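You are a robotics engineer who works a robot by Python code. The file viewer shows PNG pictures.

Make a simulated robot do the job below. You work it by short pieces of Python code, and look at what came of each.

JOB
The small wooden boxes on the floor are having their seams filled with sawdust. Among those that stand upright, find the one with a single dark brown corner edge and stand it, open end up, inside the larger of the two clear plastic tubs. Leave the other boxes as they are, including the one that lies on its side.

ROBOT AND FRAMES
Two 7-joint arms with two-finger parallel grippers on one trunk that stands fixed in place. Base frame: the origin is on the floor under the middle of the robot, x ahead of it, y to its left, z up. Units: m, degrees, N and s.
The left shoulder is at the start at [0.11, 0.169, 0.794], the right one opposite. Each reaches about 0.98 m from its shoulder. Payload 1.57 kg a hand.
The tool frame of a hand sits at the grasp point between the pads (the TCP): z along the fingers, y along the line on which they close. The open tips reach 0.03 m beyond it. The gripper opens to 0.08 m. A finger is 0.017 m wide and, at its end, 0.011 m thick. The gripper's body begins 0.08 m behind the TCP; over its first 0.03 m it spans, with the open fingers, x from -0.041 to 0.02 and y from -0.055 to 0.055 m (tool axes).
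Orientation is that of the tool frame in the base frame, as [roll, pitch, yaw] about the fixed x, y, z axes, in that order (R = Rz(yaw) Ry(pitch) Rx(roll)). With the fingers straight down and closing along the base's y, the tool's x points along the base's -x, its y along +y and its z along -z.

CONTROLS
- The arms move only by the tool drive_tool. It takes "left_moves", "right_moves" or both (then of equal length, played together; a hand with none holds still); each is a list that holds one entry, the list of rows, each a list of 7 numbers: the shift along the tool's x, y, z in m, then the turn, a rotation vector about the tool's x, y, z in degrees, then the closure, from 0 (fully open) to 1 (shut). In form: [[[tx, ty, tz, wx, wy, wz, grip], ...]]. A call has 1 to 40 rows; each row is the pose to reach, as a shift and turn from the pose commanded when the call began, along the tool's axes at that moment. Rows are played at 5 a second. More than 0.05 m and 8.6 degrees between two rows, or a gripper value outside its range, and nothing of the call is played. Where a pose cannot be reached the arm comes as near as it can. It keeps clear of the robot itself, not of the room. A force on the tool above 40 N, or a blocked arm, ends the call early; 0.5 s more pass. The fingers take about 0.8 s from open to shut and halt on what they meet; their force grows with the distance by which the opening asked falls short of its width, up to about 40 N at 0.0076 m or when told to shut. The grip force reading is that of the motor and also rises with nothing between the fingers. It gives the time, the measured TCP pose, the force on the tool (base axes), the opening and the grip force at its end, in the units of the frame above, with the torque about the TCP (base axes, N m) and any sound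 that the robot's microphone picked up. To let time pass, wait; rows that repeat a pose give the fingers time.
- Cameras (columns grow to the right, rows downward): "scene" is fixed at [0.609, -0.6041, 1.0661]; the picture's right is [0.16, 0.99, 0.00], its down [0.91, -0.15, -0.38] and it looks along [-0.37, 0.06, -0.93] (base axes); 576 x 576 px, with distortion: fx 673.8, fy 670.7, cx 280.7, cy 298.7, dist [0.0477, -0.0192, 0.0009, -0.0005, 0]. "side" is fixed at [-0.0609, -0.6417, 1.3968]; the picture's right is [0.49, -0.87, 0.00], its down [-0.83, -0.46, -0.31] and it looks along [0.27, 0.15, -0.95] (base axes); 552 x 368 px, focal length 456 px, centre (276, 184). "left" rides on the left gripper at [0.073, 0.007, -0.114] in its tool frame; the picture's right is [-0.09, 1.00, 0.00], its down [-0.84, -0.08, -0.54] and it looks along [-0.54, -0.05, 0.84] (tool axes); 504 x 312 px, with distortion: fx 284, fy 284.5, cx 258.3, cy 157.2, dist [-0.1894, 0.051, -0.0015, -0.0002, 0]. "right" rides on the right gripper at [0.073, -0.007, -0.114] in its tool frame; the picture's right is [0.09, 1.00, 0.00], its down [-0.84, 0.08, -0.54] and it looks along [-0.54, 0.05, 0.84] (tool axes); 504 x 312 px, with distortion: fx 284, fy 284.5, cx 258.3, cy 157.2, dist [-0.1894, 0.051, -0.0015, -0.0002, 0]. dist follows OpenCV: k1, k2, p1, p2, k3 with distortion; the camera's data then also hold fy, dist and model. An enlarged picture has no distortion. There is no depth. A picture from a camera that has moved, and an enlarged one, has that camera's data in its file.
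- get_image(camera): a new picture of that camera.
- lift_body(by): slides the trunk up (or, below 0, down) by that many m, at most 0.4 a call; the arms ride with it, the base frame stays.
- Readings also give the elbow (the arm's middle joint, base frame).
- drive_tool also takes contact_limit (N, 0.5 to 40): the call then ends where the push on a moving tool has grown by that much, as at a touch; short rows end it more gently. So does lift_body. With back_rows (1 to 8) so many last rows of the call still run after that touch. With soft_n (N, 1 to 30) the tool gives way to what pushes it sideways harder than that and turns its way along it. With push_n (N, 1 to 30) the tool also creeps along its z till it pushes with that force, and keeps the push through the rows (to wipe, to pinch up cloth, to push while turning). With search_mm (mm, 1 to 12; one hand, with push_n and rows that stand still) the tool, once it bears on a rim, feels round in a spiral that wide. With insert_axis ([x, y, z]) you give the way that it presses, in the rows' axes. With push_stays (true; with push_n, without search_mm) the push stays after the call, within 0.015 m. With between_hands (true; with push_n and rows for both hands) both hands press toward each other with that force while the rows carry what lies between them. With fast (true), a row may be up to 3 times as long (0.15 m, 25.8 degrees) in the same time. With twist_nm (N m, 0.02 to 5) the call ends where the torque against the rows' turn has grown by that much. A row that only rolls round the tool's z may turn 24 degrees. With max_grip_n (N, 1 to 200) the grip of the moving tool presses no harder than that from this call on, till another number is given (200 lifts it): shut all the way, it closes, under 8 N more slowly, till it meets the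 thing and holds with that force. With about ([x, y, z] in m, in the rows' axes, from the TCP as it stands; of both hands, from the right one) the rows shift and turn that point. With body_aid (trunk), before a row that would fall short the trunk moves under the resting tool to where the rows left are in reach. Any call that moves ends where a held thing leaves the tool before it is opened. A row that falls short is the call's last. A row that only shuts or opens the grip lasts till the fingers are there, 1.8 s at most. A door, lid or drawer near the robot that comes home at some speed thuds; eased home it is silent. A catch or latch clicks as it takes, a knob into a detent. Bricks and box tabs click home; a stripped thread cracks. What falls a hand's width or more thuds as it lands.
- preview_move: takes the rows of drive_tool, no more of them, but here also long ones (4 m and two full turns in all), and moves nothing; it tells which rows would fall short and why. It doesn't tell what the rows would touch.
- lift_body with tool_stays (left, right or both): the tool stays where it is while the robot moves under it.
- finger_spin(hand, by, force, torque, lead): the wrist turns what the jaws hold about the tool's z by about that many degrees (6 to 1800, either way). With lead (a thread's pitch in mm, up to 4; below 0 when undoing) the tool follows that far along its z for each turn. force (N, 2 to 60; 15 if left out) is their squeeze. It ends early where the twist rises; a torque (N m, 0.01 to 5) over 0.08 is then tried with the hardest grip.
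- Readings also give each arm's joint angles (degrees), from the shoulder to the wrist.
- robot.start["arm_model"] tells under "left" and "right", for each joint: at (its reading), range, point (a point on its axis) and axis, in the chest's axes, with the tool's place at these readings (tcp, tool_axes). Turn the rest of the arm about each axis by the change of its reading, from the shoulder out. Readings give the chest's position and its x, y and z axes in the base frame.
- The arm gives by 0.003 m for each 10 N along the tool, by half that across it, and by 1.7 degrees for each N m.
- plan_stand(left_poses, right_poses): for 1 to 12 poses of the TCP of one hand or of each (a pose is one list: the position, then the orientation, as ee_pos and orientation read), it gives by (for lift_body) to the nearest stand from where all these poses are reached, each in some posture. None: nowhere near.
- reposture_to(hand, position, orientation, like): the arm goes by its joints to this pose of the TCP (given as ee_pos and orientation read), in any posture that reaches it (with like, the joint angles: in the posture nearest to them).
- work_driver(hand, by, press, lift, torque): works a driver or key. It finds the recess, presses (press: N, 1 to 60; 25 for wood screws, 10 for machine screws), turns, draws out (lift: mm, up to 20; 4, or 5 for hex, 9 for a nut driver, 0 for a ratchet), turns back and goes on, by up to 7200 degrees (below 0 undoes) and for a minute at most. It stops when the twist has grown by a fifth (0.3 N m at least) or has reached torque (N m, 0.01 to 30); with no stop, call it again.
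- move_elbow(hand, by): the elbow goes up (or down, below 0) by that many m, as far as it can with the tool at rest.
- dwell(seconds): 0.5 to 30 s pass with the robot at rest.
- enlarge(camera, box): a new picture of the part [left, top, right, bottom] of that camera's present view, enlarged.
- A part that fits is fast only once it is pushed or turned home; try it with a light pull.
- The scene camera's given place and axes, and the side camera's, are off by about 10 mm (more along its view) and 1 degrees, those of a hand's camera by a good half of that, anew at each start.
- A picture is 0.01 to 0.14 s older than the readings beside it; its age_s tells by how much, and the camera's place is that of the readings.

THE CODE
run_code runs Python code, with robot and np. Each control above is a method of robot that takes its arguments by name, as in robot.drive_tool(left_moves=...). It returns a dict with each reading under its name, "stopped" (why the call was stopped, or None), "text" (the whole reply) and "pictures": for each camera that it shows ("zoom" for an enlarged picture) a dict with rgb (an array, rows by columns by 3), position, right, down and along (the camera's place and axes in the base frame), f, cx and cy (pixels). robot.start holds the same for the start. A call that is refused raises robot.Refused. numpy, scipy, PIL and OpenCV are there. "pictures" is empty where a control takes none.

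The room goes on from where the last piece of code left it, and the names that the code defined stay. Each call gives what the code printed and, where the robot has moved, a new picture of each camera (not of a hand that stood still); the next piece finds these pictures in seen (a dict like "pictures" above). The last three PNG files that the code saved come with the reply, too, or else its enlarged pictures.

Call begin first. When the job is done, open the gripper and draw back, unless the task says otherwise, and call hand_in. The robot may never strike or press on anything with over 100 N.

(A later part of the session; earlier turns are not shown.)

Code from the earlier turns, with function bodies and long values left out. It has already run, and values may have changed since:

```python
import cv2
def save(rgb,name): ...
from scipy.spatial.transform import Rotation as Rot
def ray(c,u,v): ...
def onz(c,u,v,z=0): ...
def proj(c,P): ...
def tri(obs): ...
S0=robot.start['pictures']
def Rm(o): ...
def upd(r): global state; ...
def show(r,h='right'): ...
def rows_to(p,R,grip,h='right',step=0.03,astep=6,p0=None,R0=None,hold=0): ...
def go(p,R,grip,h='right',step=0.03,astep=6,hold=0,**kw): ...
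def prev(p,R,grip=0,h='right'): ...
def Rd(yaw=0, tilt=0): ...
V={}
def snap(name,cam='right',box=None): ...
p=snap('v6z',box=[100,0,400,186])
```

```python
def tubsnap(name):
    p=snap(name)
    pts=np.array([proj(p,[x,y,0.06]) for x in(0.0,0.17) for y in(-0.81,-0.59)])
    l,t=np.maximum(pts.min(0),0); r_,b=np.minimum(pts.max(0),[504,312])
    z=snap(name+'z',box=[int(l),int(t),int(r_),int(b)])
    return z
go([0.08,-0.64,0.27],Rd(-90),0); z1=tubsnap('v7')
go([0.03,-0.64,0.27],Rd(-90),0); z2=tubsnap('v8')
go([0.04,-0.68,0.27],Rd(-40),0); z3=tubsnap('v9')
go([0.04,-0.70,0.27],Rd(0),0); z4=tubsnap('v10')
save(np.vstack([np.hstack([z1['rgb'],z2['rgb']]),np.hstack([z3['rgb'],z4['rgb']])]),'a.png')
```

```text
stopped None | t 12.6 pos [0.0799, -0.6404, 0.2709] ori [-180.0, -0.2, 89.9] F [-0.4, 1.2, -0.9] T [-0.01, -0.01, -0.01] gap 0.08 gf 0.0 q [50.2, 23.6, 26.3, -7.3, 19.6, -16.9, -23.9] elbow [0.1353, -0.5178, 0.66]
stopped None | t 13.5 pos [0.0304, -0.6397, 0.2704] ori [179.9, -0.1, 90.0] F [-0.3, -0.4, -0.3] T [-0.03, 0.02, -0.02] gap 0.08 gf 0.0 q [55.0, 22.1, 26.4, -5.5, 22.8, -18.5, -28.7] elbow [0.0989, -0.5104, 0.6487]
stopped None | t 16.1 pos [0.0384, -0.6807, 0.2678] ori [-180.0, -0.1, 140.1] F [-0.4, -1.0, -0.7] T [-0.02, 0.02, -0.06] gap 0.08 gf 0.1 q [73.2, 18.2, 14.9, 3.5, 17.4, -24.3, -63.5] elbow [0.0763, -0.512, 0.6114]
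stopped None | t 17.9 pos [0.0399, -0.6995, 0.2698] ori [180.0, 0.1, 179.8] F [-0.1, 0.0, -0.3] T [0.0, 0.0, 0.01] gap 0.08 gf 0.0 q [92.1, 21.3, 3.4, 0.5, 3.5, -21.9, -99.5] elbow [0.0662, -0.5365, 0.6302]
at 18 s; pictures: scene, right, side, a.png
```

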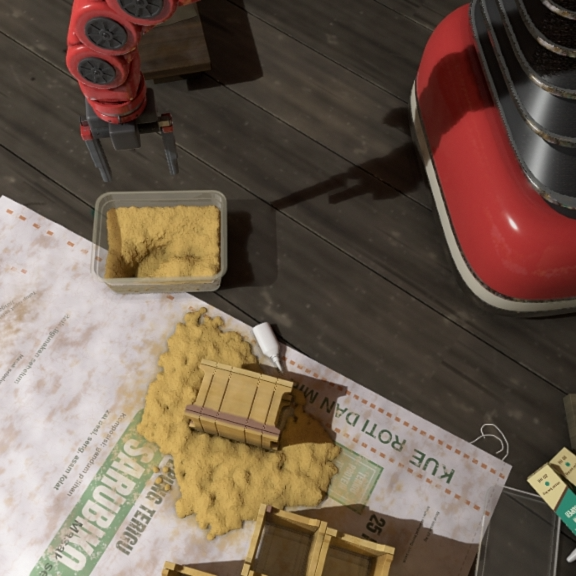

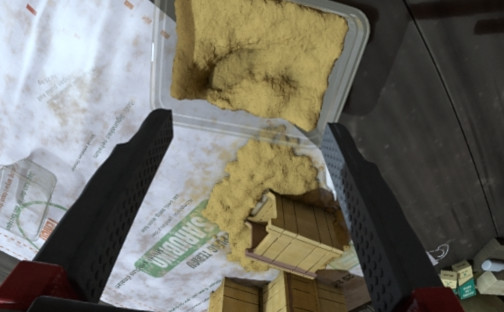

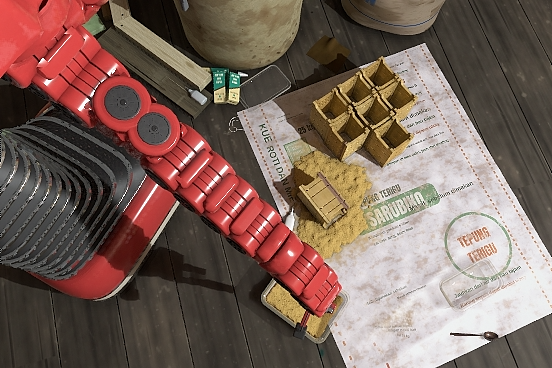

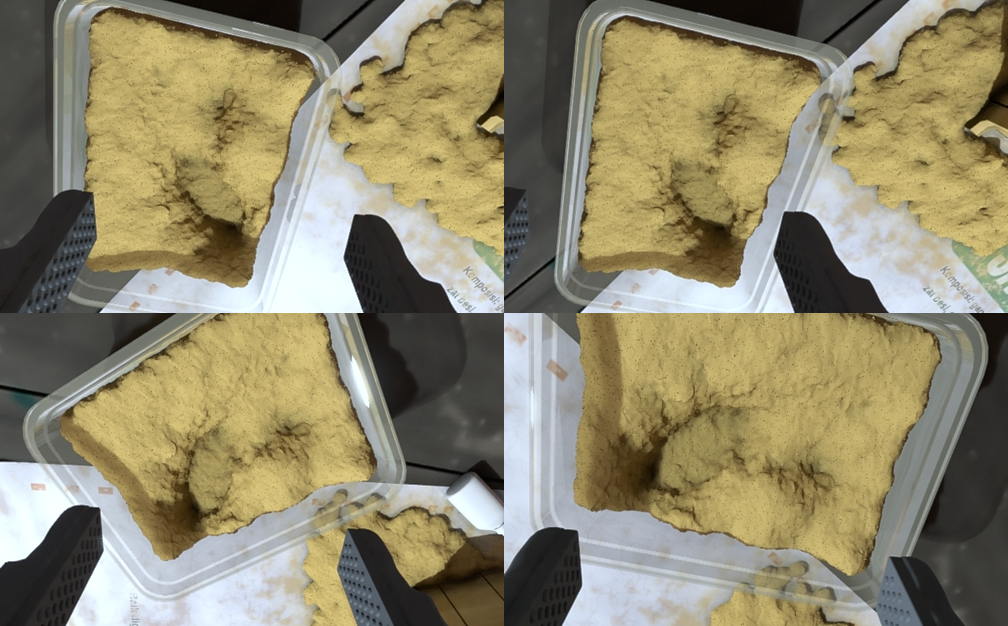

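```python
V['sc']=dict(S0['scene']); V['sd']=dict(S0['side'])
snap('sc2','scene'); snap('sc_t','scene',box=[80,170,250,310]); snap('sc_m','scene',box=[20,290,310,576]); snap('sc_r','scene',box=[280,340,520,576])
snap('sd_a','side',box=[340,150,500,256]); snap('sd_b','side',box=[230,60,420,186]);snap('sd_c','side',box=[340,230,540,364])
def projN(c,P):
    P=np.asarray(P,float)-c['position']
    z=P@c['along']; x=(P@c['right'])/z; y=(P@c['down'])/z
    ok=z>0.01
    if c.get('dist') is not None:
        k1,k2,p1,p2,k3=c['dist']; r2=x*x+y*y; s=1+k1*r2+k2*r2*r2+k3*r2**3
        ok&=r2<2
        x,y=x*s+2*p1*x*y+p2*(r2+2*x*x), y*s+p1*(r2+2*y*y)+2*p2*x*y
    u=c['cx']+c['f']*x; v=c['cy']+c.get('fy',c['f'])*y
    return np.stack([np.where(ok,u,-1e3),np.where(ok,v,-1e3)],-1)
def rect(c,x0,x1,y0,y1,z,res):
    X,Y=np.meshgrid(np.arange(x0,x1,res),np.arange(y0,y1,res),indexing='ij')
    uv=projN(c,np.stack([X,Y,np.zeros_like(X)+z],-1)).astype(np.float32)
    im=cv2.remap(np.asarray(c['rgb']).astype(np.uint8),uv[...,0],uv[...,1],cv2.INTER_CUBIC)
    h,w=c['rgb'].shape[:2]
    m=(uv[...,0]>2)&(uv[...,0]<w-3)&(uv[...,1]>2)&(uv[...,1]<h-3)
    return im,m,uv
sift=cv2.SIFT_create(contrastThreshold=0.015)
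F={}
res=0.0008
for n,c in V.items():
    im,m,uv=rect(c,-0.1,0.85,-1.15,-0.2,0.02,res)
    g=cv2.cvtColor(im,cv2.COLOR_RGB2GRAY)
    m=cv2.erode((m&(g>70)).astype(np.uint8),np.ones((7,7)))
    kp,de=sift.detectAndCompute(g,m)
    if not kp: continue
    xy=np.array([k.pt for k in kp],np.float32)
    px=cv2.remap(uv,xy[:,0:1],xy[:,1:2],cv2.INTER_LINEAR)[:,0]
    F[n]=(xy*res,px,de,np.array([k.angle for k in kp]),np.array([k.size for k in kp]))
print({n:len(f[0]) for n,f in F.items()})
def kind(n): return 'sc' if n.startswith('sc') else 'sd' if n.startswith('sd') else 'h'
bf=cv2.BFMatcher()
M=[]
names=list(F)
import time;t0=time.time()
for i,a in enumerate(names):
    for b in names[i+1:]:
        if np.linalg.norm(V[a]['position']-V[b]['position'])<0.01: continue
        if len(F[b][0])<2: continue
        mm=bf.knnMatch(F[a][2],F[b][2],k=2)
        g=[(m.queryIdx,m.trainIdx) for m,n in mm if m.distance<0.7*n.distance]
        g=[(p,q) for p,q in g if np.linalg.norm(F[a][0][p]-F[b][0][q])<0.07 and abs((F[a][3][p]-F[b][3][q]+180)%360-180)<20]
        if len(g)>=6:
            if len(g)>60: g=[g[k] for k in np.random.permutation(len(g))[:60]]
            M.append((a,b,F[a][1][[p for p,q in g]],F[b][1][[q for p,q in g]]))
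print(time.time()-t0,[(a,b,len(p)) for a,b,p,q in M])
```

```text
{'v1': 1734, 'v1z': 1884, 'v2': 1861, 'v2z': 1461, 'v2a': 217, 'v2b': 369, 'sc_b': 383, 'v3': 1976, 'v4': 2542, 'v5': 2545, 'v5z': 1742, 'v6': 2104, 'v6z': 1418, 'v7': 2356, 'v7z': 1492, 'v8': 2081, 'v8z': 1660, 'v9': 2408, 'v9z': 1438, 'v10': 2032, 'v10z': 875, 'sc': 3917, 'sd': 9359, 'sc2': 3863, 'sc_t': 590, 'sc_m': 2163, 'sc_r': 700, 'sd_a': 2289, 'sd_b': 1538, 'sd_c': 1738}
41.5331974029541 [('v1', 'v2', 60), ('v1', 'v2z', 60), ('v1', 'v2a', 17), ('v1', 'v2b', 6), ('v1', 'sc_b', 42), ('v1', 'v3', 60), ('v1', 'v4', 60), ('v1', 'v5', 60), ('v1', 'v6', 60), ('v1', 'v7', 60), ('v1', 'v8', 60), ('v1', 'v9', 60), ('v1', 'v10', 60), ('v1', 'sc', 60), ('v1', 'sd', 60), ('v1', 'sc2', 60), ('v1', 'sc_m', 60), ('v1', 'sc_r', 60), ('v1', 'sd_a', 60), ('v1', 'sd_b', 60), ('v1z', 'v2', 60), ('v1z', 'v2z', 60), ('v1z', 'v2a', 29), ('v1z', 'v2b', 10), ('v1z', 'sc_b', 60), ('v1z', 'v3', 60), ('v1z', 'v4', 60), ('v1z', 'v5', 47), ('v1z', 'v6', 25), ('v1z', 'v7', 17), ('v1z', 'v9', 17), ('v1z', 'v10', 25), ('v1z', 'sc', 60), ('v1z', 'sd', 60), ('v1z', 'sc2', 60), ('v1z', 'sc_m', 60), ('v1z', 'sc_r', 60), ('v1z', 'sd_a', 60), ('v1z', 'sd_b', 60), ('v2', 'sc_b', 50), ('v2', 'v3', 60), ('v2', 'v4', 60), ('v2', 'v5', 60), ('v2', 'v6', 60), ('v2', 'v7', 60), ('v2', 'v8', 47), ('v2', 'v9', 44), ('v2', 'v10', 49), ('v2', 'sc', 60), ('v2', 'sd', 60), ('v2', 'sc2', 60), ('v2', 'sc_m', 60), ('v2', 'sc_r', 60), ('v2', 'sd_a', 60), ('v2', 'sd_b', 60), ('v2z', 'sc_b', 60), ('v2z', 'v3', 60), ('v2z', 'v4', 47), ('v2z', 'v5', 28), ('v2z', 'v6', 14), ('v2z', 'v7', 7), ('v2z', 'v9', 7), ('v2z', 'v10', 12), ('v2z', 'sc', 60), ('v2z', 'sd', 54), ('v2z', 'sc2', 60), ('v2z', 'sc_m', 60), ('v2z', 'sc_r', 60), ('v2z', 'sd_a', 60), ('v2z', 'sd_b',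 60), ('v2a', 'sc_b', 12), ('v2a', 'v3', 22), ('v2a', 'v4', 11), ('v2a', 'sc', 14), ('v2a', 'sd', 9), ('v2a', 'sc2', 11), ('v2a', 'sc_m', 7), ('v2a', 'sc_r', 12), ('v2a', 'sd_a', 6), ('v2a', 'sd_b', 19), ('v2b', 'v3', 7), ('v2b', 'sd', 10), ('v2b', 'sd_b', 10), ('sc_b', 'v3', 25), ('sc_b', 'v4', 7), ('sc_b', 'sd_b', 60), ('v3', 'v4', 60), ('v3', 'v5', 60), ('v3', 'v5z', 22), ('v3', 'v6', 60), ('v3', 'v7', 60), ('v3', 'v8', 60), ('v3', 'v8z', 15), ('v3', 'v9', 58), ('v3', 'v10', 60), ('v3', 'sc', 60), ('v3', 'sd', 60), ('v3', 'sc2', 60), ('v3', 'sc_m', 60), ('v3', 'sc_r', 50), ('v3', 'sd_a', 60), ('v3', 'sd_b', 60), ('v3', 'sd_c', 6), ('v4', 'v5', 60), ('v4', 'v5z', 47), ('v4', 'v6', 60), ('v4', 'v6z', 7), ('v4', 'v7', 60), ('v4', 'v7z', 17), ('v4', 'v8', 60), ('v4', 'v8z', 36), ('v4', 'v9', 60), ('v4', 'v9z', 15), ('v4', 'v10', 60), ('v4', 'sc', 60), ('v4', 'sd', 60), ('v4', 'sc2', 60), ('v4', 'sc_m', 60), ('v4', 'sd_a', 60), ('v4', 'sd_b', 25), ('v4', 'sd_c', 46), ('v5', 'v6', 60), ('v5', 'v6z', 60), ('v5', 'v7', 60), ('v5', 'v7z', 60), ('v5', 'v8', 60), ('v5', 'v8z', 60), ('v5', 'v9', 60), ('v5', 'v9z', 53), ('v5', 'v10', 60), ('v5', 'v10z', 25), ('v5', 'sc', 60), ('v5', 'sd', 60), ('v5', 'sc2', 60), ('v5', 'sc_t', 45), ('v5', 'sc_m', 60), ('v5', 'sd_a', 60), ('v5', 'sd_b', 12), ('v5z', 'v6', 60), ('v5z', 'v6z', 60), ('v5z', 'v7', 60), ('v5z', 'v7z', 60), ('v5z', 'v8', 60), ('v5z', 'v8z', 60), ('v5z', 'v9', 58), ('v5z', 'v9z', 60), ('v5z', 'v10', 51), ('v5z', 'v10z', 60), ('v5z', 'sc', 60), ('v5z', 'sd', 19), ('v5z', 'sc2', 60), ('v5z', 'sc_t', 60), ('v5z', 'sc_m', 60), ('v5z', 'sd_a', 57), ('v5z', 'sd_c', 10), ('v6', 'v7', 60), ('v6', 'v7z', 60), ('v6', 'v8', 60), ('v6', 'v8z', 60), ('v6', 'v9', 60), ('v6', 'v9z', 39), ('v6', 'v10', 60), ('v6', 'v10z', 19), ('v6', 'sc',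 60), ('v6', 'sd', 60), ('v6', 'sc2', 60), ('v6', 'sc_t', 18), ('v6', 'sc_m', 60), ('v6', 'sd_a', 60), ('v6z', 'v7', 60), ('v6z', 'v7z', 60), ('v6z', 'v8', 60), ('v6z', 'v8z', 60), ('v6z', 'v9', 38), ('v6z', 'v9z', 60), ('v6z', 'v10', 18), ('v6z', 'v10z', 48), ('v6z', 'sc', 20), ('v6z', 'sc2', 19), ('v6z', 'sc_t', 44), ('v6z', 'sc_m', 25), ('v7', 'v8', 60), ('v7', 'v8z', 60), ('v7', 'v9', 60), ('v7', 'v9z', 60), ('v7', 'v10', 60), ('v7', 'v10z', 25), ('v7', 'sc', 60), ('v7', 'sd', 60), ('v7', 'sc2', 60), ('v7', 'sc_t', 40), ('v7', 'sc_m', 60), ('v7', 'sd_a', 60), ('v7z', 'v8', 60), ('v7z', 'v8z', 60), ('v7z', 'v9', 60), ('v7z', 'v9z', 60), ('v7z', 'v10', 44), ('v7z', 'v10z', 60), ('v7z', 'sc', 52), ('v7z', 'sd', 15), ('v7z', 'sc2', 49), ('v7z', 'sc_t', 60), ('v7z', 'sc_m', 43), ('v7z', 'sd_a', 15), ('v7z', 'sd_c', 9), ('v8', 'v9', 60), ('v8', 'v9z', 60), ('v8', 'v10', 60), ('v8', 'v10z', 38), ('v8', 'sc', 60), ('v8', 'sd', 60), ('v8', 'sc2', 60), ('v8', 'sc_t', 21), ('v8', 'sc_m', 60), ('v8', 'sd_a', 60), ('v8', 'sd_c', 21), ('v8z', 'v9', 60), ('v8z', 'v9z', 60), ('v8z', 'v10', 60), ('v8z', 'v10z', 60), ('v8z', 'sc', 60), ('v8z', 'sd', 35), ('v8z', 'sc2', 60), ('v8z', 'sc_t', 60), ('v8z', 'sc_m', 60), ('v8z', 'sd_a', 44), ('v8z', 'sd_c', 22), ('v9', 'v10', 60), ('v9', 'v10z', 60), ('v9', 'sc', 60), ('v9', 'sd', 60), ('v9', 'sc2', 60), ('v9', 'sc_t', 29), ('v9', 'sc_m', 60), ('v9', 'sc_r', 33), ('v9', 'sd_a', 60), ('v9', 'sd_b', 17), ('v9', 'sd_c', 60), ('v9z', 'v10', 60), ('v9z', 'v10z', 60), ('v9z', 'sc', 26), ('v9z', 'sd', 13), ('v9z', 'sc2', 24), ('v9z', 'sc_t', 50), ('v9z', 'sc_m', 32), ('v9z', 'sd_c', 9), ('v10', 'sc', 60), ('v10', 'sd', 60), ('v10', 'sc2', 60), ('v10', 'sc_t', 17), ('v10', 'sc_m', 60), ('v10', 'sd_a', 60), ('v10', 'sd_c', 43), ('v10z', 'sc', 11), ('v10z',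 'sc2', 10), ('v10z', 'sc_t', 53), ('v10z', 'sc_m', 7), ('sc', 'sd', 60), ('sc', 'sd_a', 60), ('sc', 'sd_b', 60), ('sc', 'sd_c', 60), ('sd', 'sc2', 60), ('sd', 'sc_m', 60), ('sd', 'sc_r', 19), ('sc2', 'sd_a', 60), ('sc2', 'sd_b', 60), ('sc2', 'sd_c', 60), ('sc_m', 'sd_a', 60), ('sc_m', 'sd_b', 30), ('sc_m', 'sd_c', 60), ('sc_r', 'sd_b', 60)]
at 18 s; pictures: 058_zoom.png, 059_zoom.png, 060_zoom.png
```

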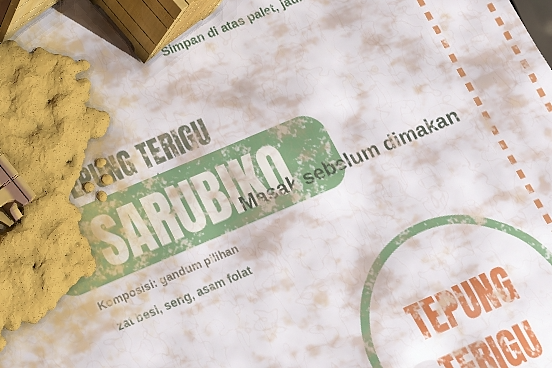

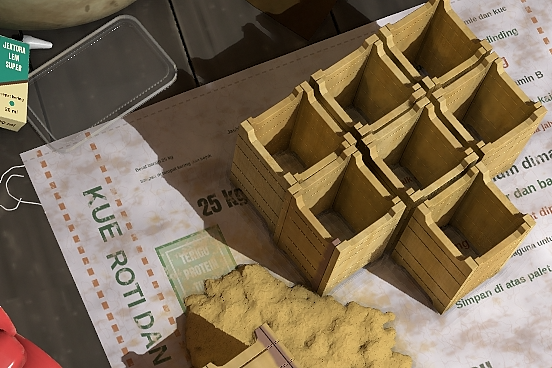

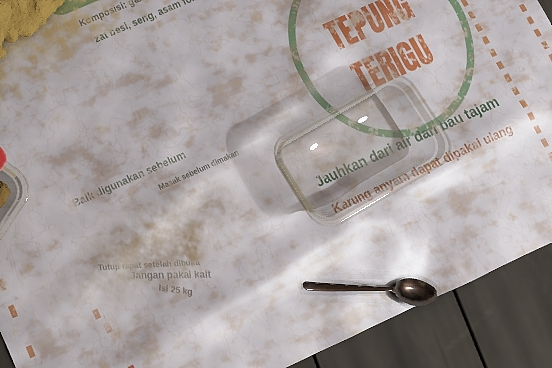

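```python
from scipy.optimize import least_squares
def raysN(c,px):
    px=np.asarray(px,float).reshape(-1,2)
    fx=c['f']; fy=c.get('fy',fx)
    if c.get('dist') is not None:
        K=np.array([[fx,0,c['cx']],[0,fy,c['cy']],[0,0,1.]])
        p=cv2.undistortPointsIter(px[:,None,:],K,np.array(c['dist'],float),None,None,(cv2.TERM_CRITERIA_COUNT|cv2.TERM_CRITERIA_EPS,100,1e-9))[:,0]
    else: p=(px-[c['cx'],c['cy']])/fx
    d=np.c_[p,np.ones(len(p))]; return d/np.linalg.norm(d,axis=1)[:,None]
import re
def grp(n):
    return kind(n) if kind(n)!='h' else re.match(r'v\d+',n).group(0)
G=sorted({grp(n) for n in V}); gi={g:i for i,g in enumerate(G)}
def camR(c):
    R=np.c_[c['right'],c['down'],c['along']]; u,s,vt=np.linalg.svd(R); return u@vt
G0={grp(n):(np.array(V[n]['position']),camR(V[n])) for n in V}
A=np.concatenate([[gi[grp(a)]]*len(p) for a,b,p,q in M]);B=np.concatenate([[gi[grp(b)]]*len(p) for a,b,p,q in M])
DA=np.concatenate([raysN(V[a],p) for a,b,p,q in M]);DB=np.concatenate([raysN(V[b],q) for a,b,p,q in M])
SA=np.concatenate([[1/V[a]['f']]*len(p) for a,b,p,q in M]);SB=np.concatenate([[1/V[b]['f']]*len(p) for a,b,p,q in M])
def poses(x):
    O=[];RR=[]
    for g in G:
        o,R=G0[g]; e=x[6+6*gi[g]:12+6*gi[g]]
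        if g[0]=='v':
            o=o+R@x[:3]; R=R@Rot.from_rotvec(x[3:6]).as_matrix()
        O.append(o+R@e[:3]); RR.append(R@Rot.from_rotvec(e[3:]).as_matrix())
    return np.array(O),np.array(RR)
def geo(x):
    O,RR=poses(x)
    a=np.einsum('nij,nj->ni',RR[A],DA); b=np.einsum('nij,nj->ni',RR[B],DB)
    t=O[B]-O[A]; n=np.cross(a,b); nn=np.linalg.norm(n,axis=1)
    la=np.einsum('ni,ni->n',np.cross(t,b),n)/nn**2; lb=np.einsum('ni,ni->n',np.cross(t,a),n)/nn**2
    dist=np.einsum('ni,ni->n',t,n)/nn
    P=(O[A]+a*la[:,None]+O[B]+b*lb[:,None])/2
    return dist,la,lb,P,nn
sig=np.r_[[0.005]*3,[np.radians(.6)]*3]
for g in G: sig=np.r_[sig,([0.0007]*3+[np.radians(.12)]*3) if g[0]=='v' else ([0.012]*3+[np.radians(1.)]*3)]
def fun(x):
    dist,la,lb,P,nn=geo(x)
    s=0.5*np.hypot(np.maximum(la,0.2)*SA,np.maximum(lb,0.2)*SB)
    r=dist/s
    r=np.sign(r)*np.sqrt(np.log1p(r*r))
    return np.r_[r*0.5,x/sig]
sol=least_squares(fun,np.zeros(len(sig)),x_scale=sig,max_nfev=40)
x=sol.x
print('mount',x[:3],np.degrees(x[3:6]))
for g in G: e=x[6+6*gi[g]:12+6*gi[g]]; print(g,e[:3],np.degrees(e[3:]))
dist,la,lb,P,nn=geo(x)
print('median abs',np.median(abs(dist)))
ok=(abs(dist)<0.001)&(nn>0.3)
fl=ok&(P[:,2]<0.02)&(P[:,1]<-0.85)
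print('floor z',np.percentile(P[fl,2],[10,50,90]))
fl=ok&(P[:,2]<0.02)&(P[:,1]>-0.48)
print('floor z',np.percentile(P[fl,2],[10,50,90]))
```

```text
mount [0.0046 0.0021 0.0024] [-0.3382  0.4027  0.1736]
sc [-0.0032 -0.0039  0.0148] [ 1.2348  0.8702 -0.8285]
sd [ 0.0096 -0.0033 -0.0184] [-0.6271  0.5018 -0.2667]
v1 [0.0003 0.0004 0.0004] [-0.0552  0.0401 -0.067 ]
v10 [-0.0004  0.0003 -0.0005] [-0.0245 -0.0128 -0.0181]
v2 [-0.0004 -0.0002 -0.0009] [0.0835 0.0248 0.0049]
v3 [ 0.0003 -0.0001  0.0001] [-0.0277 -0.0155  0.0474]
v4 [ 0.0001 -0.0004  0.0003] [0.1161 0.0174 0.0824]
v5 [-0.0001  0.     -0.0008] [ 0.0198 -0.0349 -0.0271]
v6 [0.0004 0.0001 0.0001] [-0.0642 -0.0399  0.098 ]
v7 [-0.0005 -0.      0.001 ] [ 0.0482 -0.0202 -0.0246]
v8 [-0.0002 -0.0002  0.0005] [-0.0223 -0.0245  0.0318]
v9 [ 0.0006  0.0001 -0.0002] [-0.0871  0.0814 -0.1207]
median abs 0.00028782416993645954
floor z [0.0101 0.0111 0.0128]
floor z [0.0096 0.0109 0.0123]
at 18 s; pictures: none, as the robot has not moved
```

```python
def fixcam(c,n,x):
    c=dict(c); g=grp(n); o=np.array(c['position']); R=camR(c)
    if g[0]=='v':
        o=o+R@x[:3]; R=R@Rot.from_rotvec(x[3:6]).as_matrix()
    if g in gi:
        e=x[6+6*gi[g]:12+6*gi[g]]; o=o+R@e[:3]; R=R@Rot.from_rotvec(e[3:]).as_matrix()
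    c['position']=o; c['right'],c['down'],c['along']=R.T
    return c
p=snap('v10f',box=[140,80,370,200])
im=cv2.resize(p['rgb'],None,fx=3,fy=3,interpolation=cv2.INTER_CUBIC)
im=(255*(im/255.)**0.6).astype(np.uint8)
ee,Re=p['ee']
for dz,col in[(0,(255,0,0)),(-0.01,(0,255,0))]:
    c=fixcam(p,'v10f',x); c['position']=c['position']+[0,0,dz]
    for sx in(-1,1):
        for y in(-0.051,-0.04,0.04,0.051):
            u=(proj(c,ee+Re@[sx*0.0085,y,0.03])+0.5)*3-0.5; cv2.circle(im,tuple(int(round(a)) for a in u),4,col,-1)
save(im,'a.png')
```

```text
at 18 s; pictures: a.png
```

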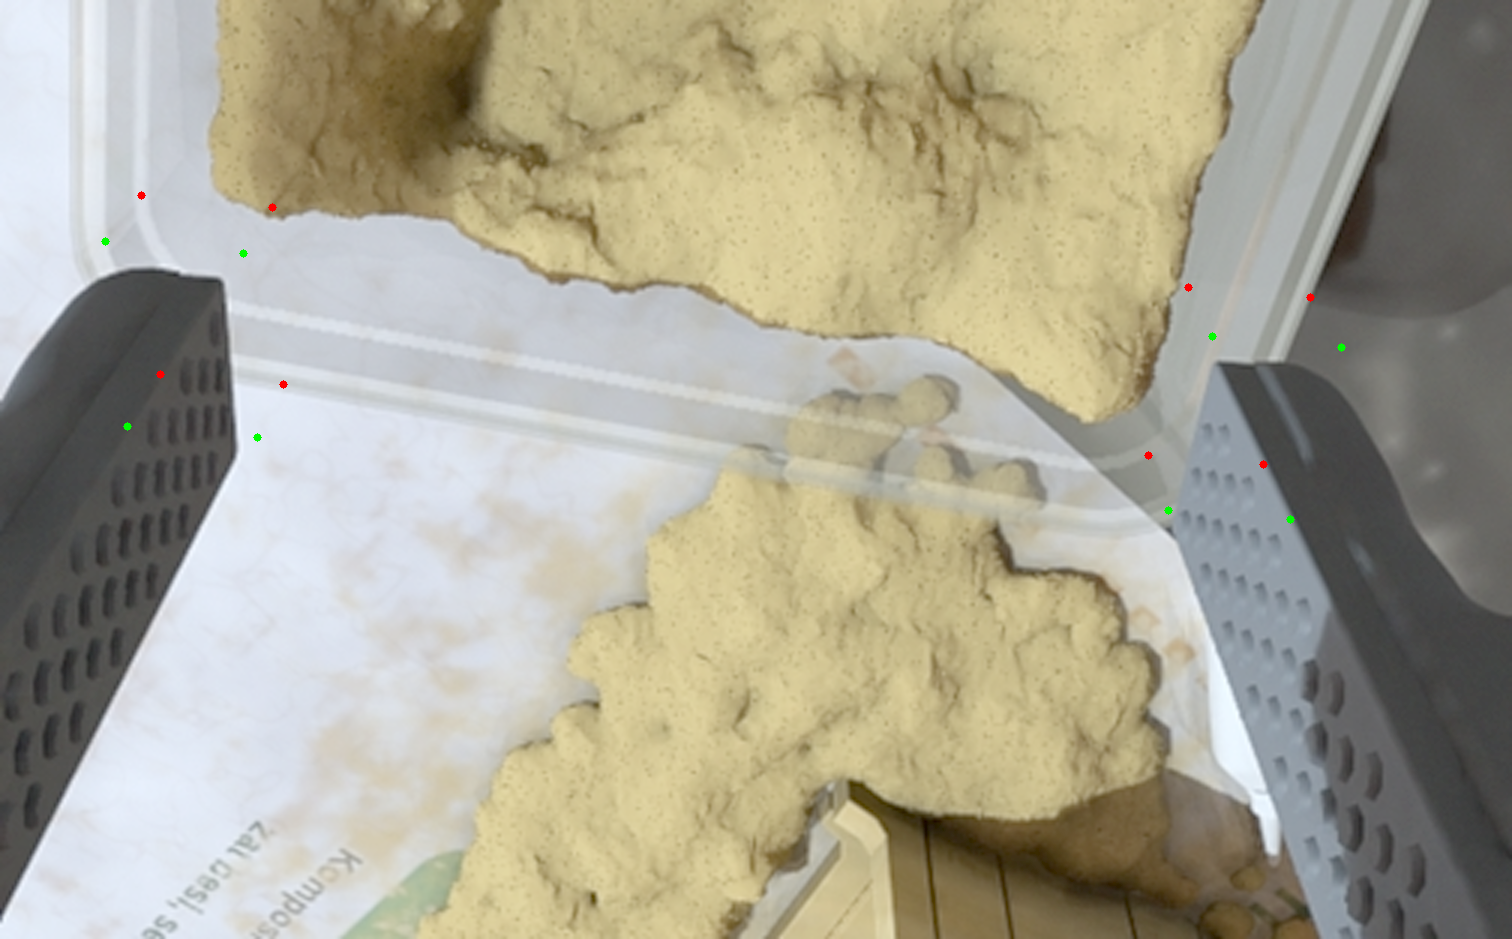

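```python
DZ=-0.0108
X=x.copy()
def C(n):
    c=fixcam(V[n],n,X); c['position']=c['position']+[0,0,DZ]; return c
def t2(l): return tri([(C(n),(u+.5)/2-.5,(v+.5)/2-.5) for n,u,v in l])
print('dark',t2([('sc_b',266,535),('v2a',454,192)]))
c1=t2([('sc_b',212,500),('v2a',418,153)]);c2=t2([('sc_b',660,628),('v2a',726,328)]);c4=t2([('sc_b',78,982),('v2a',248,448)]);c3=t2([('sc_b',540,1120),('v2a',532,589)])
for c in(c1,c2,c3,c4):print(c)
cs=np.array([c[0] for c in(c1,c2,c3,c4)])
for i in range(4):
    d=cs[(i+1)%4]-cs[i]; print(np.linalg.norm(d),np.degrees(np.arctan2(d[1],d[0])))
print('bottom corner',onz(C('v2a'),411/2,29/2,0))
# plane sweep on the sawdust
from scipy.ndimage import gaussian_filter
x0,x1,y0,y1,res=-0.03,0.21,-0.84,-0.56,0.001
names=['v5z','v6z','v7z','v8z','v9z','v10z','sc_t']
zs_=np.arange(0.0,0.09,0.001)
cams={n:C(n) for n in names}
for n in names:
    g=cv2.cvtColor(np.asarray(cams[n]['rgb']).astype(np.uint8),cv2.COLOR_RGB2GRAY).astype(np.float32)
    cams[n]['g']=np.log(g+5)
    rgb=cams[n]['rgb'].astype(float); cams[n]['m']=((rgb[...,0]-rgb[...,2])/(rgb.sum(-1)+1)>0.08).astype(np.float32)
XX,YY=np.meshgrid(np.arange(x0,x1,res),np.arange(y0,y1,res),indexing='ij')
vol=[]
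for z in zs_:
    S=0;W=0;ims=[]
    for n in names:
        uv=projN(cams[n],np.stack([XX,YY,XX*0+z],-1)).astype(np.float32)
        g=cv2.remap(cams[n]['g'],uv[...,0],uv[...,1],cv2.INTER_LINEAR,borderMode=cv2.BORDER_REPLICATE); m=cv2.remap(cams[n]['m'],uv[...,0],uv[...,1],cv2.INTER_LINEAR)
        g=g-cv2.GaussianBlur(g,(0,0),2.5); g=g/np.sqrt(cv2.GaussianBlur(g*g,(0,0),3)+1e-5)
        ims.append((g*m,m))
    s=sum(g for g,m in ims); s2=sum(g*g for g,m in ims); w=sum(m for g,m in ims)
    vol.append(cv2.GaussianBlur((s*s-s2).astype(np.float32),(0,0),2.0)/(cv2.GaussianBlur((w*w-w).astype(np.float32),(0,0),2.0)+4))
vol=np.array(vol); H=zs_[vol.argmax(0)]; Q=vol.max(0)
Hm=np.where(Q>0.3,H,np.nan)
try:
    import matplotlib; matplotlib.use('Agg'); import matplotlib.pyplot as plt
    plt.figure(figsize=(11,9)); plt.imshow(Hm,extent=[y0,y1,x1,x0],cmap='turbo',vmin=0.01,vmax=0.075); plt.colorbar(); plt.savefig('a.png')
except Exception as e:
    print(e)
    im=cv2.applyColorMap(np.clip((H-0.01)/0.065*255,0,255).astype(np.uint8),cv2.COLORMAP_TURBO)[...,::-1].copy(); im[Q<0.3]=0
    save(cv2.resize(im,None,fx=4,fy=4,interpolation=cv2.INTER_NEAREST),'a.png')
np.set_printoptions(linewidth=250)
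print('y',np.round(np.arange(y0,y1,res)[30:250:10],2))
for i in range(20,220,10): print(round(x0+i*res,2),' '.join('%3d'%(h*1000) if h==h else '  .' for h in Hm[i,30:250:10]))
```

```text
dark (array([ 0.5051, -0.5881,  0.1389]), [0.0001, 0.0001])
(array([ 0.4971, -0.5973,  0.1378]), [0.0001, 0.0001])
(array([ 0.533 , -0.5173,  0.1391]), [0.0, 0.0])
(array([ 0.613 , -0.5541,  0.1401]), [0.0, 0.0])
(array([ 0.5772, -0.6336,  0.1376]), [0.0001, 0.0001])
0.08767091527762616 65.84222198922859
0.08806183469463154 -24.722096373814743
0.0871822607940159 -114.20760023193017
0.08797701694482991 155.61340932668855
bottom corner [ 0.499  -0.5958  0.    ]
No module named 'matplotlib'
y [-0.81 -0.8  -0.79 -0.78 -0.77 -0.76 -0.75 -0.74 -0.73 -0.72 -0.71 -0.7  -0.69 -0.68 -0.67 -0.66 -0.65 -0.64 -0.63 -0.62 -0.61 -0.6 ]
-0.01   .   .   .  57  56   .   .  57   .  60  58   .  59  58  57  59  56  56  55  54  55   .
0.0   .   .  51  59  54  54  56  55  56  57  56  58  58  58  58  59  58  59  59  58   .  57
0.01   .   .  45  52  51  52  53  53  53  51  52  54  56  56  56  57  57  57  56  57  57  52
0.02   .   .   .  47  48  52  51  50   .  48  49  52  52  54  54   .  55  54  54  56  57  53
0.03   .   .   .  45  47  52  47  48  46  45  46  46  48  48  48  49  50  49  50  55   .  55
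0.04   .   .   .  44  46  45  41  42  44  38  32  35  37  41  42  42  44  46  47  52  55  68
0.05   9  23  40  45  46  45  42  36  30  24  16  16   .   .  38   .  41   .  50  50   .  69
0.06   .   .   .  48  46  40  38  19  23  16  15   .   .  33  37  37  36  41  46  48   .  71
0.07   .   .   .  48  46  35  16  22  16   .  16  25  32  36   .  36  32  37  44  49  50   .
0.08   .   .  48  49  44   .  19   .  17  18  33  37  40  45  49  42  41  38  44  49  49  29
0.09   .  41   .  51  44   9  24  31  20   .   .  42   .  53  54  51  48  46  51  53  44   .
0.1   .  41   .  72  42  36  31  30   .  39   .  47  50  54  54  54  51  52  55  56  52  13
0.11   .   .  43  39  35  42  38  43  44  47   .  46  50  52  52  51  51  55  60  59  55  52
0.12   .   .   .   .   .   .   .  38  46  46  43  44  49  50   .  48   .   .  64  64  63  16
0.13   .   .   .   .   .   .   .   .   .   .   .   .   .   .   .   .  40  50  56  62  46   .
0.14   .   .   .   .   .   .   .   .   .   .   .   .   .   .   .   .  63  81   .   .   9  34
0.15   .   .   .   .   .   .   .   .   .   .   .   .   .   .   0   .   .  18   .   .   .   0
0.16   .   .   .   .   .   .   .   .   .   .   .   .   .   .   2   1   .   2   .   .   .   .
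0.17   .   .   .   .   .   .   .   .   .   .   .   .   .   .   .   .   3   2   .   .   .   .
0.18   .   .   .   .   .   .   .   .   .   .   .   .  15   2   4   0   .   4   .   1   .  56
at 18 s; pictures: a.png
```

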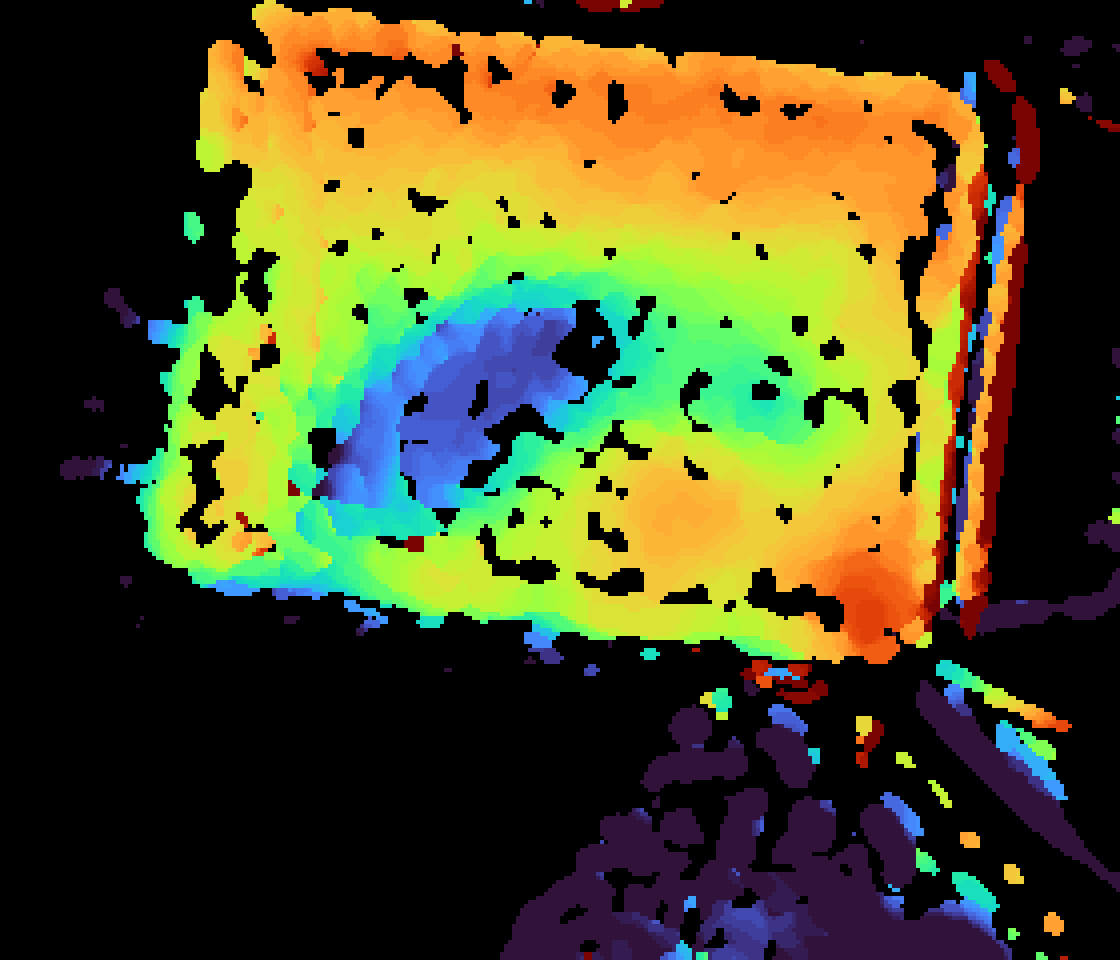

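```python
ims=[]
for z in (0.075,0.085,0.095):
    a,_,_=rect(C('sc_t'),-0.06,0.18,-0.84,-0.56,z,0.0007); b,_,_=rect(C('v8z'),-0.06,0.18,-0.84,-0.56,z,0.0007)
    ims.append((a*0.5+b*0.5).astype(np.uint8))
save(np.hstack(ims),'a.png')
from scipy.ndimage import median_filter, distance_transform_edt, maximum_filter
bad=Q<0.3; idx=distance_transform_edt(bad,return_distances=False,return_indices=True)
Hf=median_filter(H[tuple(idx)],7)
def hat(px,py): return Hf[np.clip(np.round((px-x0)/res).astype(int),0,Hf.shape[0]-1),np.clip(np.round((py-y0)/res).astype(int),0,Hf.shape[1]-1)]
Hx=maximum_filter(Hf,9)
out=[]
for cx in np.arange(0.04,0.075,0.005):
  for cy in np.arange(-0.73,-0.65,0.005):
    for yw in (-17,-12,-7,-2,3):
        R2=Rot.from_euler('z',yw,degrees=True).as_matrix()[:2,:2]
        f=np.array([[-1,-1],[-1,1],[1,1],[1,-1]])*0.039@R2.T+[cx,cy]
        h=Hx[np.round((f[:,0]-x0)/res).astype(int),np.round((f[:,1]-y0)/res).astype(int)]
        tw=abs(h[0]+h[2]-h[1]-h[3]); tilt=np.degrees(np.hypot(h[2]+h[3]-h[0]-h[1],h[1]+h[2]-h[0]-h[3])/2/0.078)
        out.append((round(tilt+np.degrees(tw/2/0.078),1),round(cx,3),round(cy,3),yw,h*1000))
out.sort(key=lambda a:a[0])
for o in out[:15]: print(o)
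print(robot.plan_stand(right_poses=[[0.539,-0.612,0.115,180,0,155.6],[0.539,-0.612,0.32,180,0,155.6],[0.02,-0.655,0.32,180,0,83],[0.02,-0.655,0.15,180,0,83]])['text'])
```

```text
(np.float64(1.6), np.float64(0.065), np.float64(-0.73), -2, array([50., 52., 51., 52.]))
(np.float64(2.2), np.float64(0.065), np.float64(-0.73), -7, array([52., 49., 50., 52.]))
(np.float64(2.5), np.float64(0.07), np.float64(-0.73), -2, array([50., 48., 51., 52.]))
(np.float64(2.6), np.float64(0.06), np.float64(-0.73), -12, array([53., 50., 48., 51.]))
(np.float64(3.1), np.float64(0.07), np.float64(-0.73), -7, array([50., 47., 50., 53.]))
(np.float64(3.5), np.float64(0.055), np.float64(-0.73), -12, array([54., 52., 48., 51.]))
(np.float64(3.7), np.float64(0.06), np.float64(-0.73), -7, array([53., 52., 50., 48.]))
(np.float64(3.7), np.float64(0.06), np.float64(-0.73), -2, array([51., 54., 50., 47.]))
(np.float64(3.7), np.float64(0.06), np.float64(-0.725), -12, array([53., 50., 50., 48.]))
(np.float64(3.7), np.float64(0.065), np.float64(-0.73), -12, array([52., 47., 48., 51.]))
(np.float64(3.7), np.float64(0.07), np.float64(-0.695), -2, array([49., 51., 52., 47.]))
(np.float64(3.7), np.float64(0.07), np.float64(-0.695), 3, array([49., 53., 53., 48.]))
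(np.float64(4.2), np.float64(0.055), np.float64(-0.73), -17, array([55., 51., 47., 51.]))
(np.float64(4.4), np.float64(0.065), np.float64(-0.725), -12, array([52., 46., 50., 48.]))
(np.float64(4.4), np.float64(0.07), np.float64(-0.69), -7, array([48., 48., 51., 45.]))
by: None
at 18 s; pictures: scene, side, a.png
```

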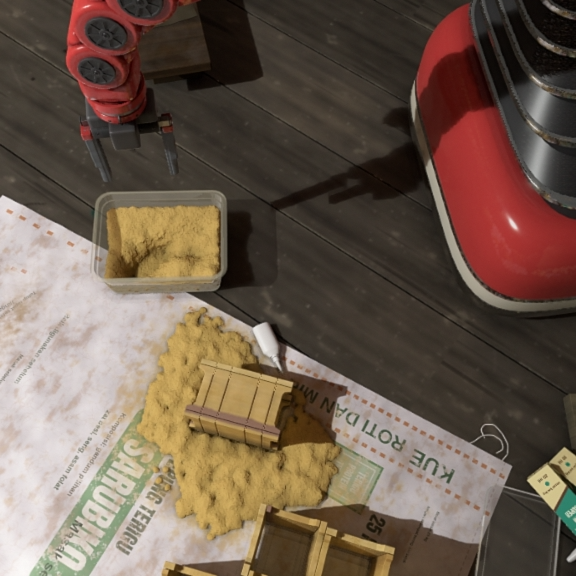

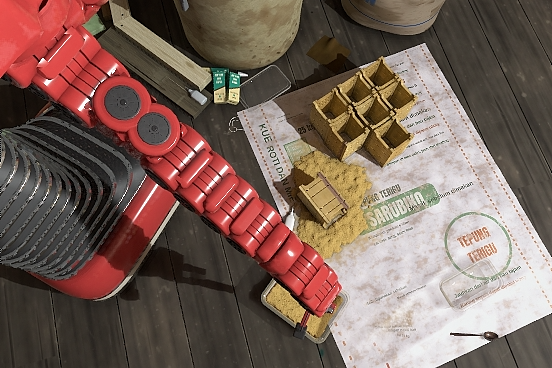

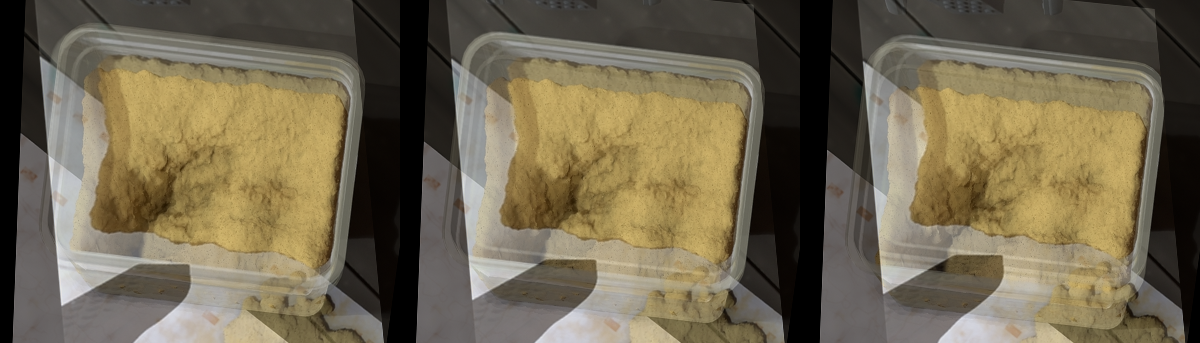

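```python
def ps(*P):
    t=robot.plan_stand(right_poses=[list(p) for p in P])['text']; print(P,t.replace('\n',' | '))
ps([0.539,-0.612,0.115,180,0,155.6])
ps([0.539,-0.612,0.115,180,0,155.6],[0.539,-0.612,0.2,180,0,155.6])
ps([0.518,-0.559,0.115,180,0,65.6])
ps([0.518,-0.559,0.115,180,0,65.6],[0.518,-0.559,0.2,180,0,65.6])
ps([0.539,-0.612,0.3,180,0,155.6])
ps([0.02,-0.655,0.15,180,0,83])
ps([0.02,-0.655,0.15,180,0,83],[0.02,-0.655,0.28,180,0,83])
prev([0.53,-0.61,0.27],Rd(-24.4))
```

```text
([0.539, -0.612, 0.115, 180, 0, 155.6],) by: None
([0.539, -0.612, 0.115, 180, 0, 155.6], [0.539, -0.612, 0.2, 180, 0, 155.6]) by: None
([0.518, -0.559, 0.115, 180, 0, 65.6],) by: None
([0.518, -0.559, 0.115, 180, 0, 65.6], [0.518, -0.559, 0.2, 180, 0, 65.6]) by: None
([0.539, -0.612, 0.3, 180, 0, 155.6],) by: -0.2
([0.02, -0.655, 0.15, 180, 0, 83],) by: -0.2
([0.02, -0.655, 0.15, 180, 0, 83], [0.02, -0.655, 0.28, 180, 0, 83]) by: -0.1
right hand would fall short: row 9, 10, 11, 12 (row 9: the arm can't take that pose from this posture; short by 0.032 m and 2.0 degrees; the last pose is in reach with the trunk moved by -0.2 m; with body_aid the robot looks for a place from which the rows are in reach)
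at 18 s; pictures: scene, side
```

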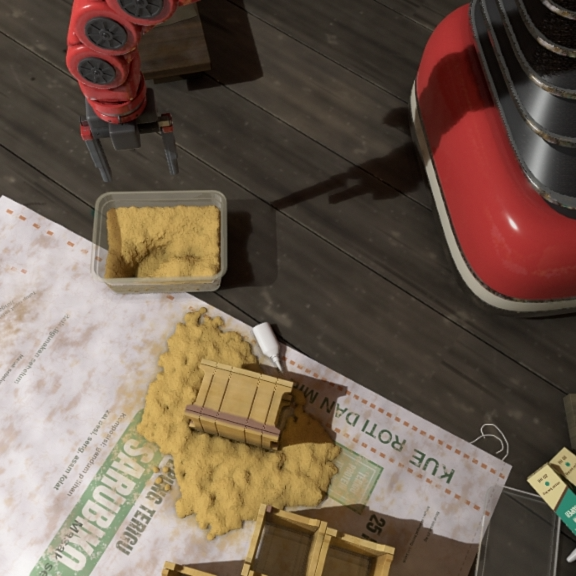

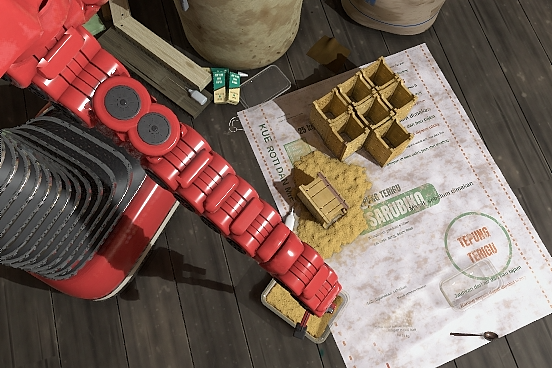

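```python
def pose(p,R): return [*map(float,p),*map(float,Rot.from_matrix(R).as_euler('xyz',degrees=True))]
def pst(*P):
    return robot.plan_stand(right_poses=[pose(p,R) for p,R in P])['text'].split('\n')[0]
gp=np.array([0.5388,-0.6118,0.112])
for t in (-10,-15,-20,-25,-30,-35):
    print(t,pst((gp,Rd(-24.4,t))),pst((gp,Rd(-24.4,t)),(gp+[0,0,0.09],Rd(-24.4,t))),pst((gp,Rd(-24.4,t)),(gp+[0,0,0.18],Rd(-24.4,t))),
      '| tub',pst(([0.02,-0.655,0.16],Rd(-96.6,t)),([0.02,-0.655,0.29],Rd(-96.6,t))))
print(Rd(-24.4,-20))
p=snap('sd_s','side',box=[100,0,340,160]); save(cv2.resize(p['rgb'],None,fx=2,fy=2,interpolation=cv2.INTER_CUBIC),'a.png')
l=robot.get_image(camera='left')['pictures']['left']; save(cv2.resize(l['rgb'],None,fx=2,fy=2,interpolation=cv2.INTER_CUBIC),'b.png')
```

```text
-10 by: None by: None by: None | tub by: -0.2
-15 by: None by: None by: None | tub by: -0.2
-20 by: -0.2 by: -0.2 by: -0.2 | tub by: -0.2
-25 by: -0.2 by: -0.2 by: -0.2 | tub by: -0.2
-30 by: -0.2 by: -0.2 by: -0.2 | tub by: -0.2
-35 by: -0.2 by: -0.2 by: -0.2 | tub by: -0.2
[[-0.8558  0.4131  0.3115]
 [ 0.3882  0.9107 -0.1413]
 [-0.342   0.     -0.9397]]
at 18 s; pictures: scene, side, a.png, b.png
```

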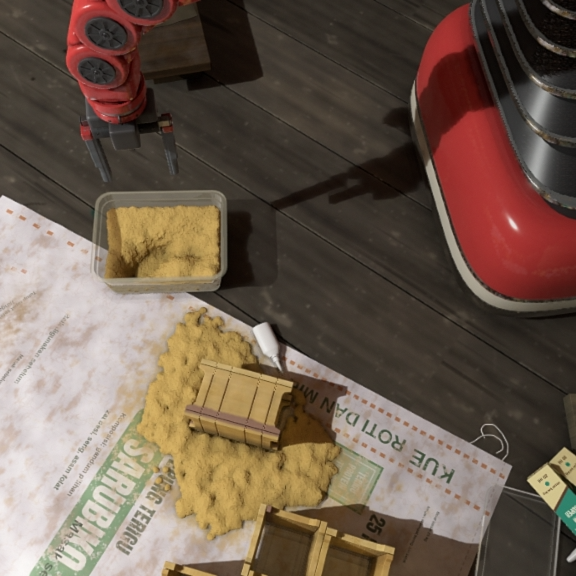

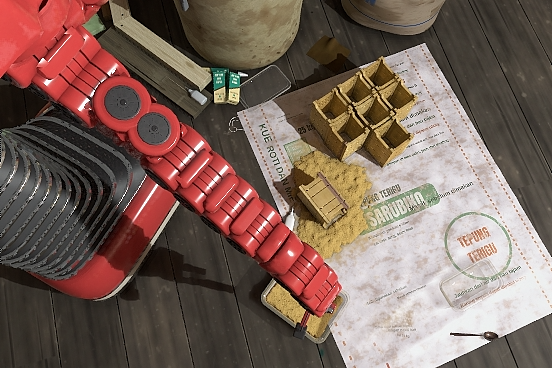

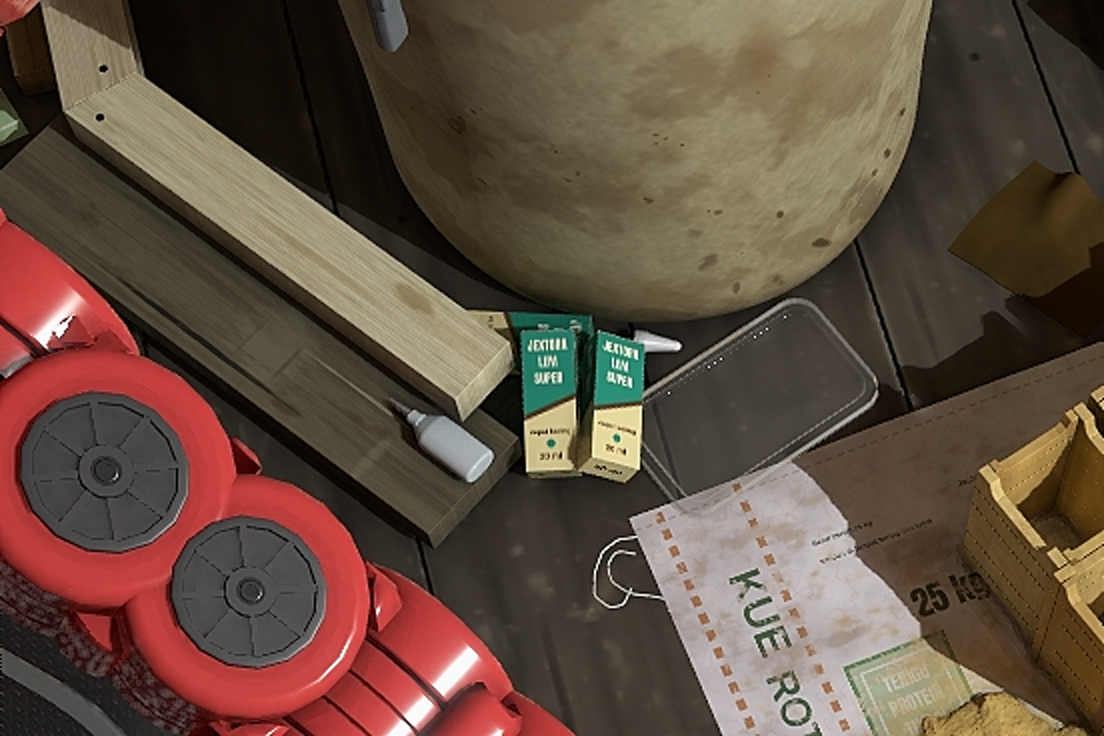

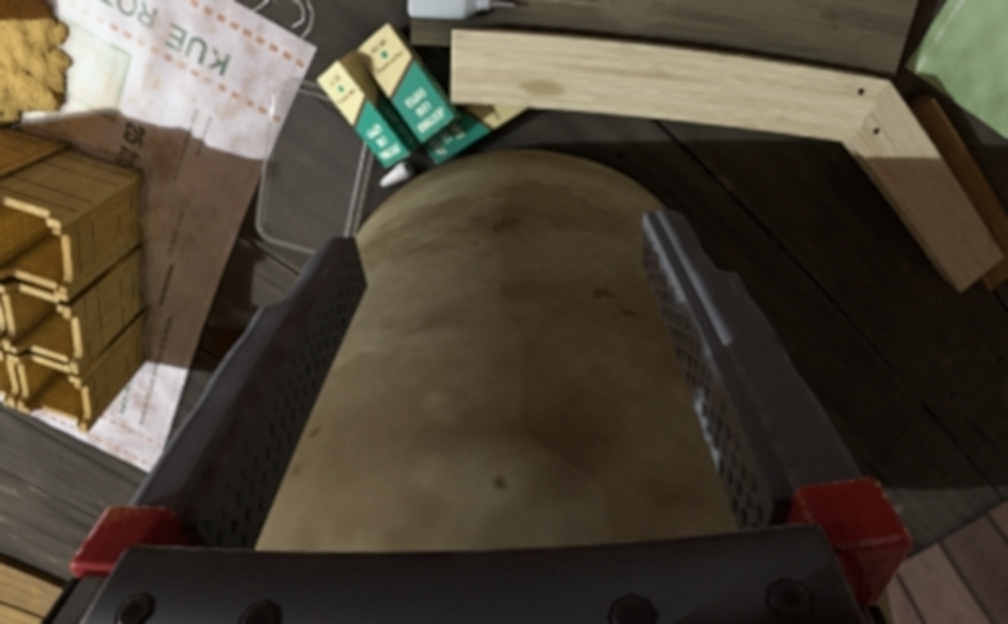

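```python
print('sack foot',onz(l,265,76,0),'sack spot',tri([(l,250,112),(S0['left'],249,185)]))
print('plank',tri([(l,226,16),(S0['left'],212,27)]),tri([(l,430.5,45.5),(S0['left'],487,69)]))
print('planks side',tri([(C('sd_s'),100/2,117/2),(l,430.5,45.5)]))
prev([0.15,-0.72,0.40],Rd(-45,-20))
r=robot.preview_move(right_moves=[rows_to([0.42,-0.62,0.50],Rd(-24.4,-25),0,step=0.045)]); print(r['text'])
```

```text
sack foot [ 0.6074 -0.0192  0.    ] sack spot (array([ 0.5889, -0.0411,  0.2153]), [0.0013, 0.0013])
plank (array([ 0.481 , -0.0754,  0.0544]), [0.0013, 0.0013]) (array([0.5491, 0.283 , 0.0618]), [0.0007, 0.0007])
planks side (array([0.5499, 0.2824, 0.0616]), [0.0005, 0.0005])
every row is in reach
every row is in reach
at 18 s; pictures: scene, side
```

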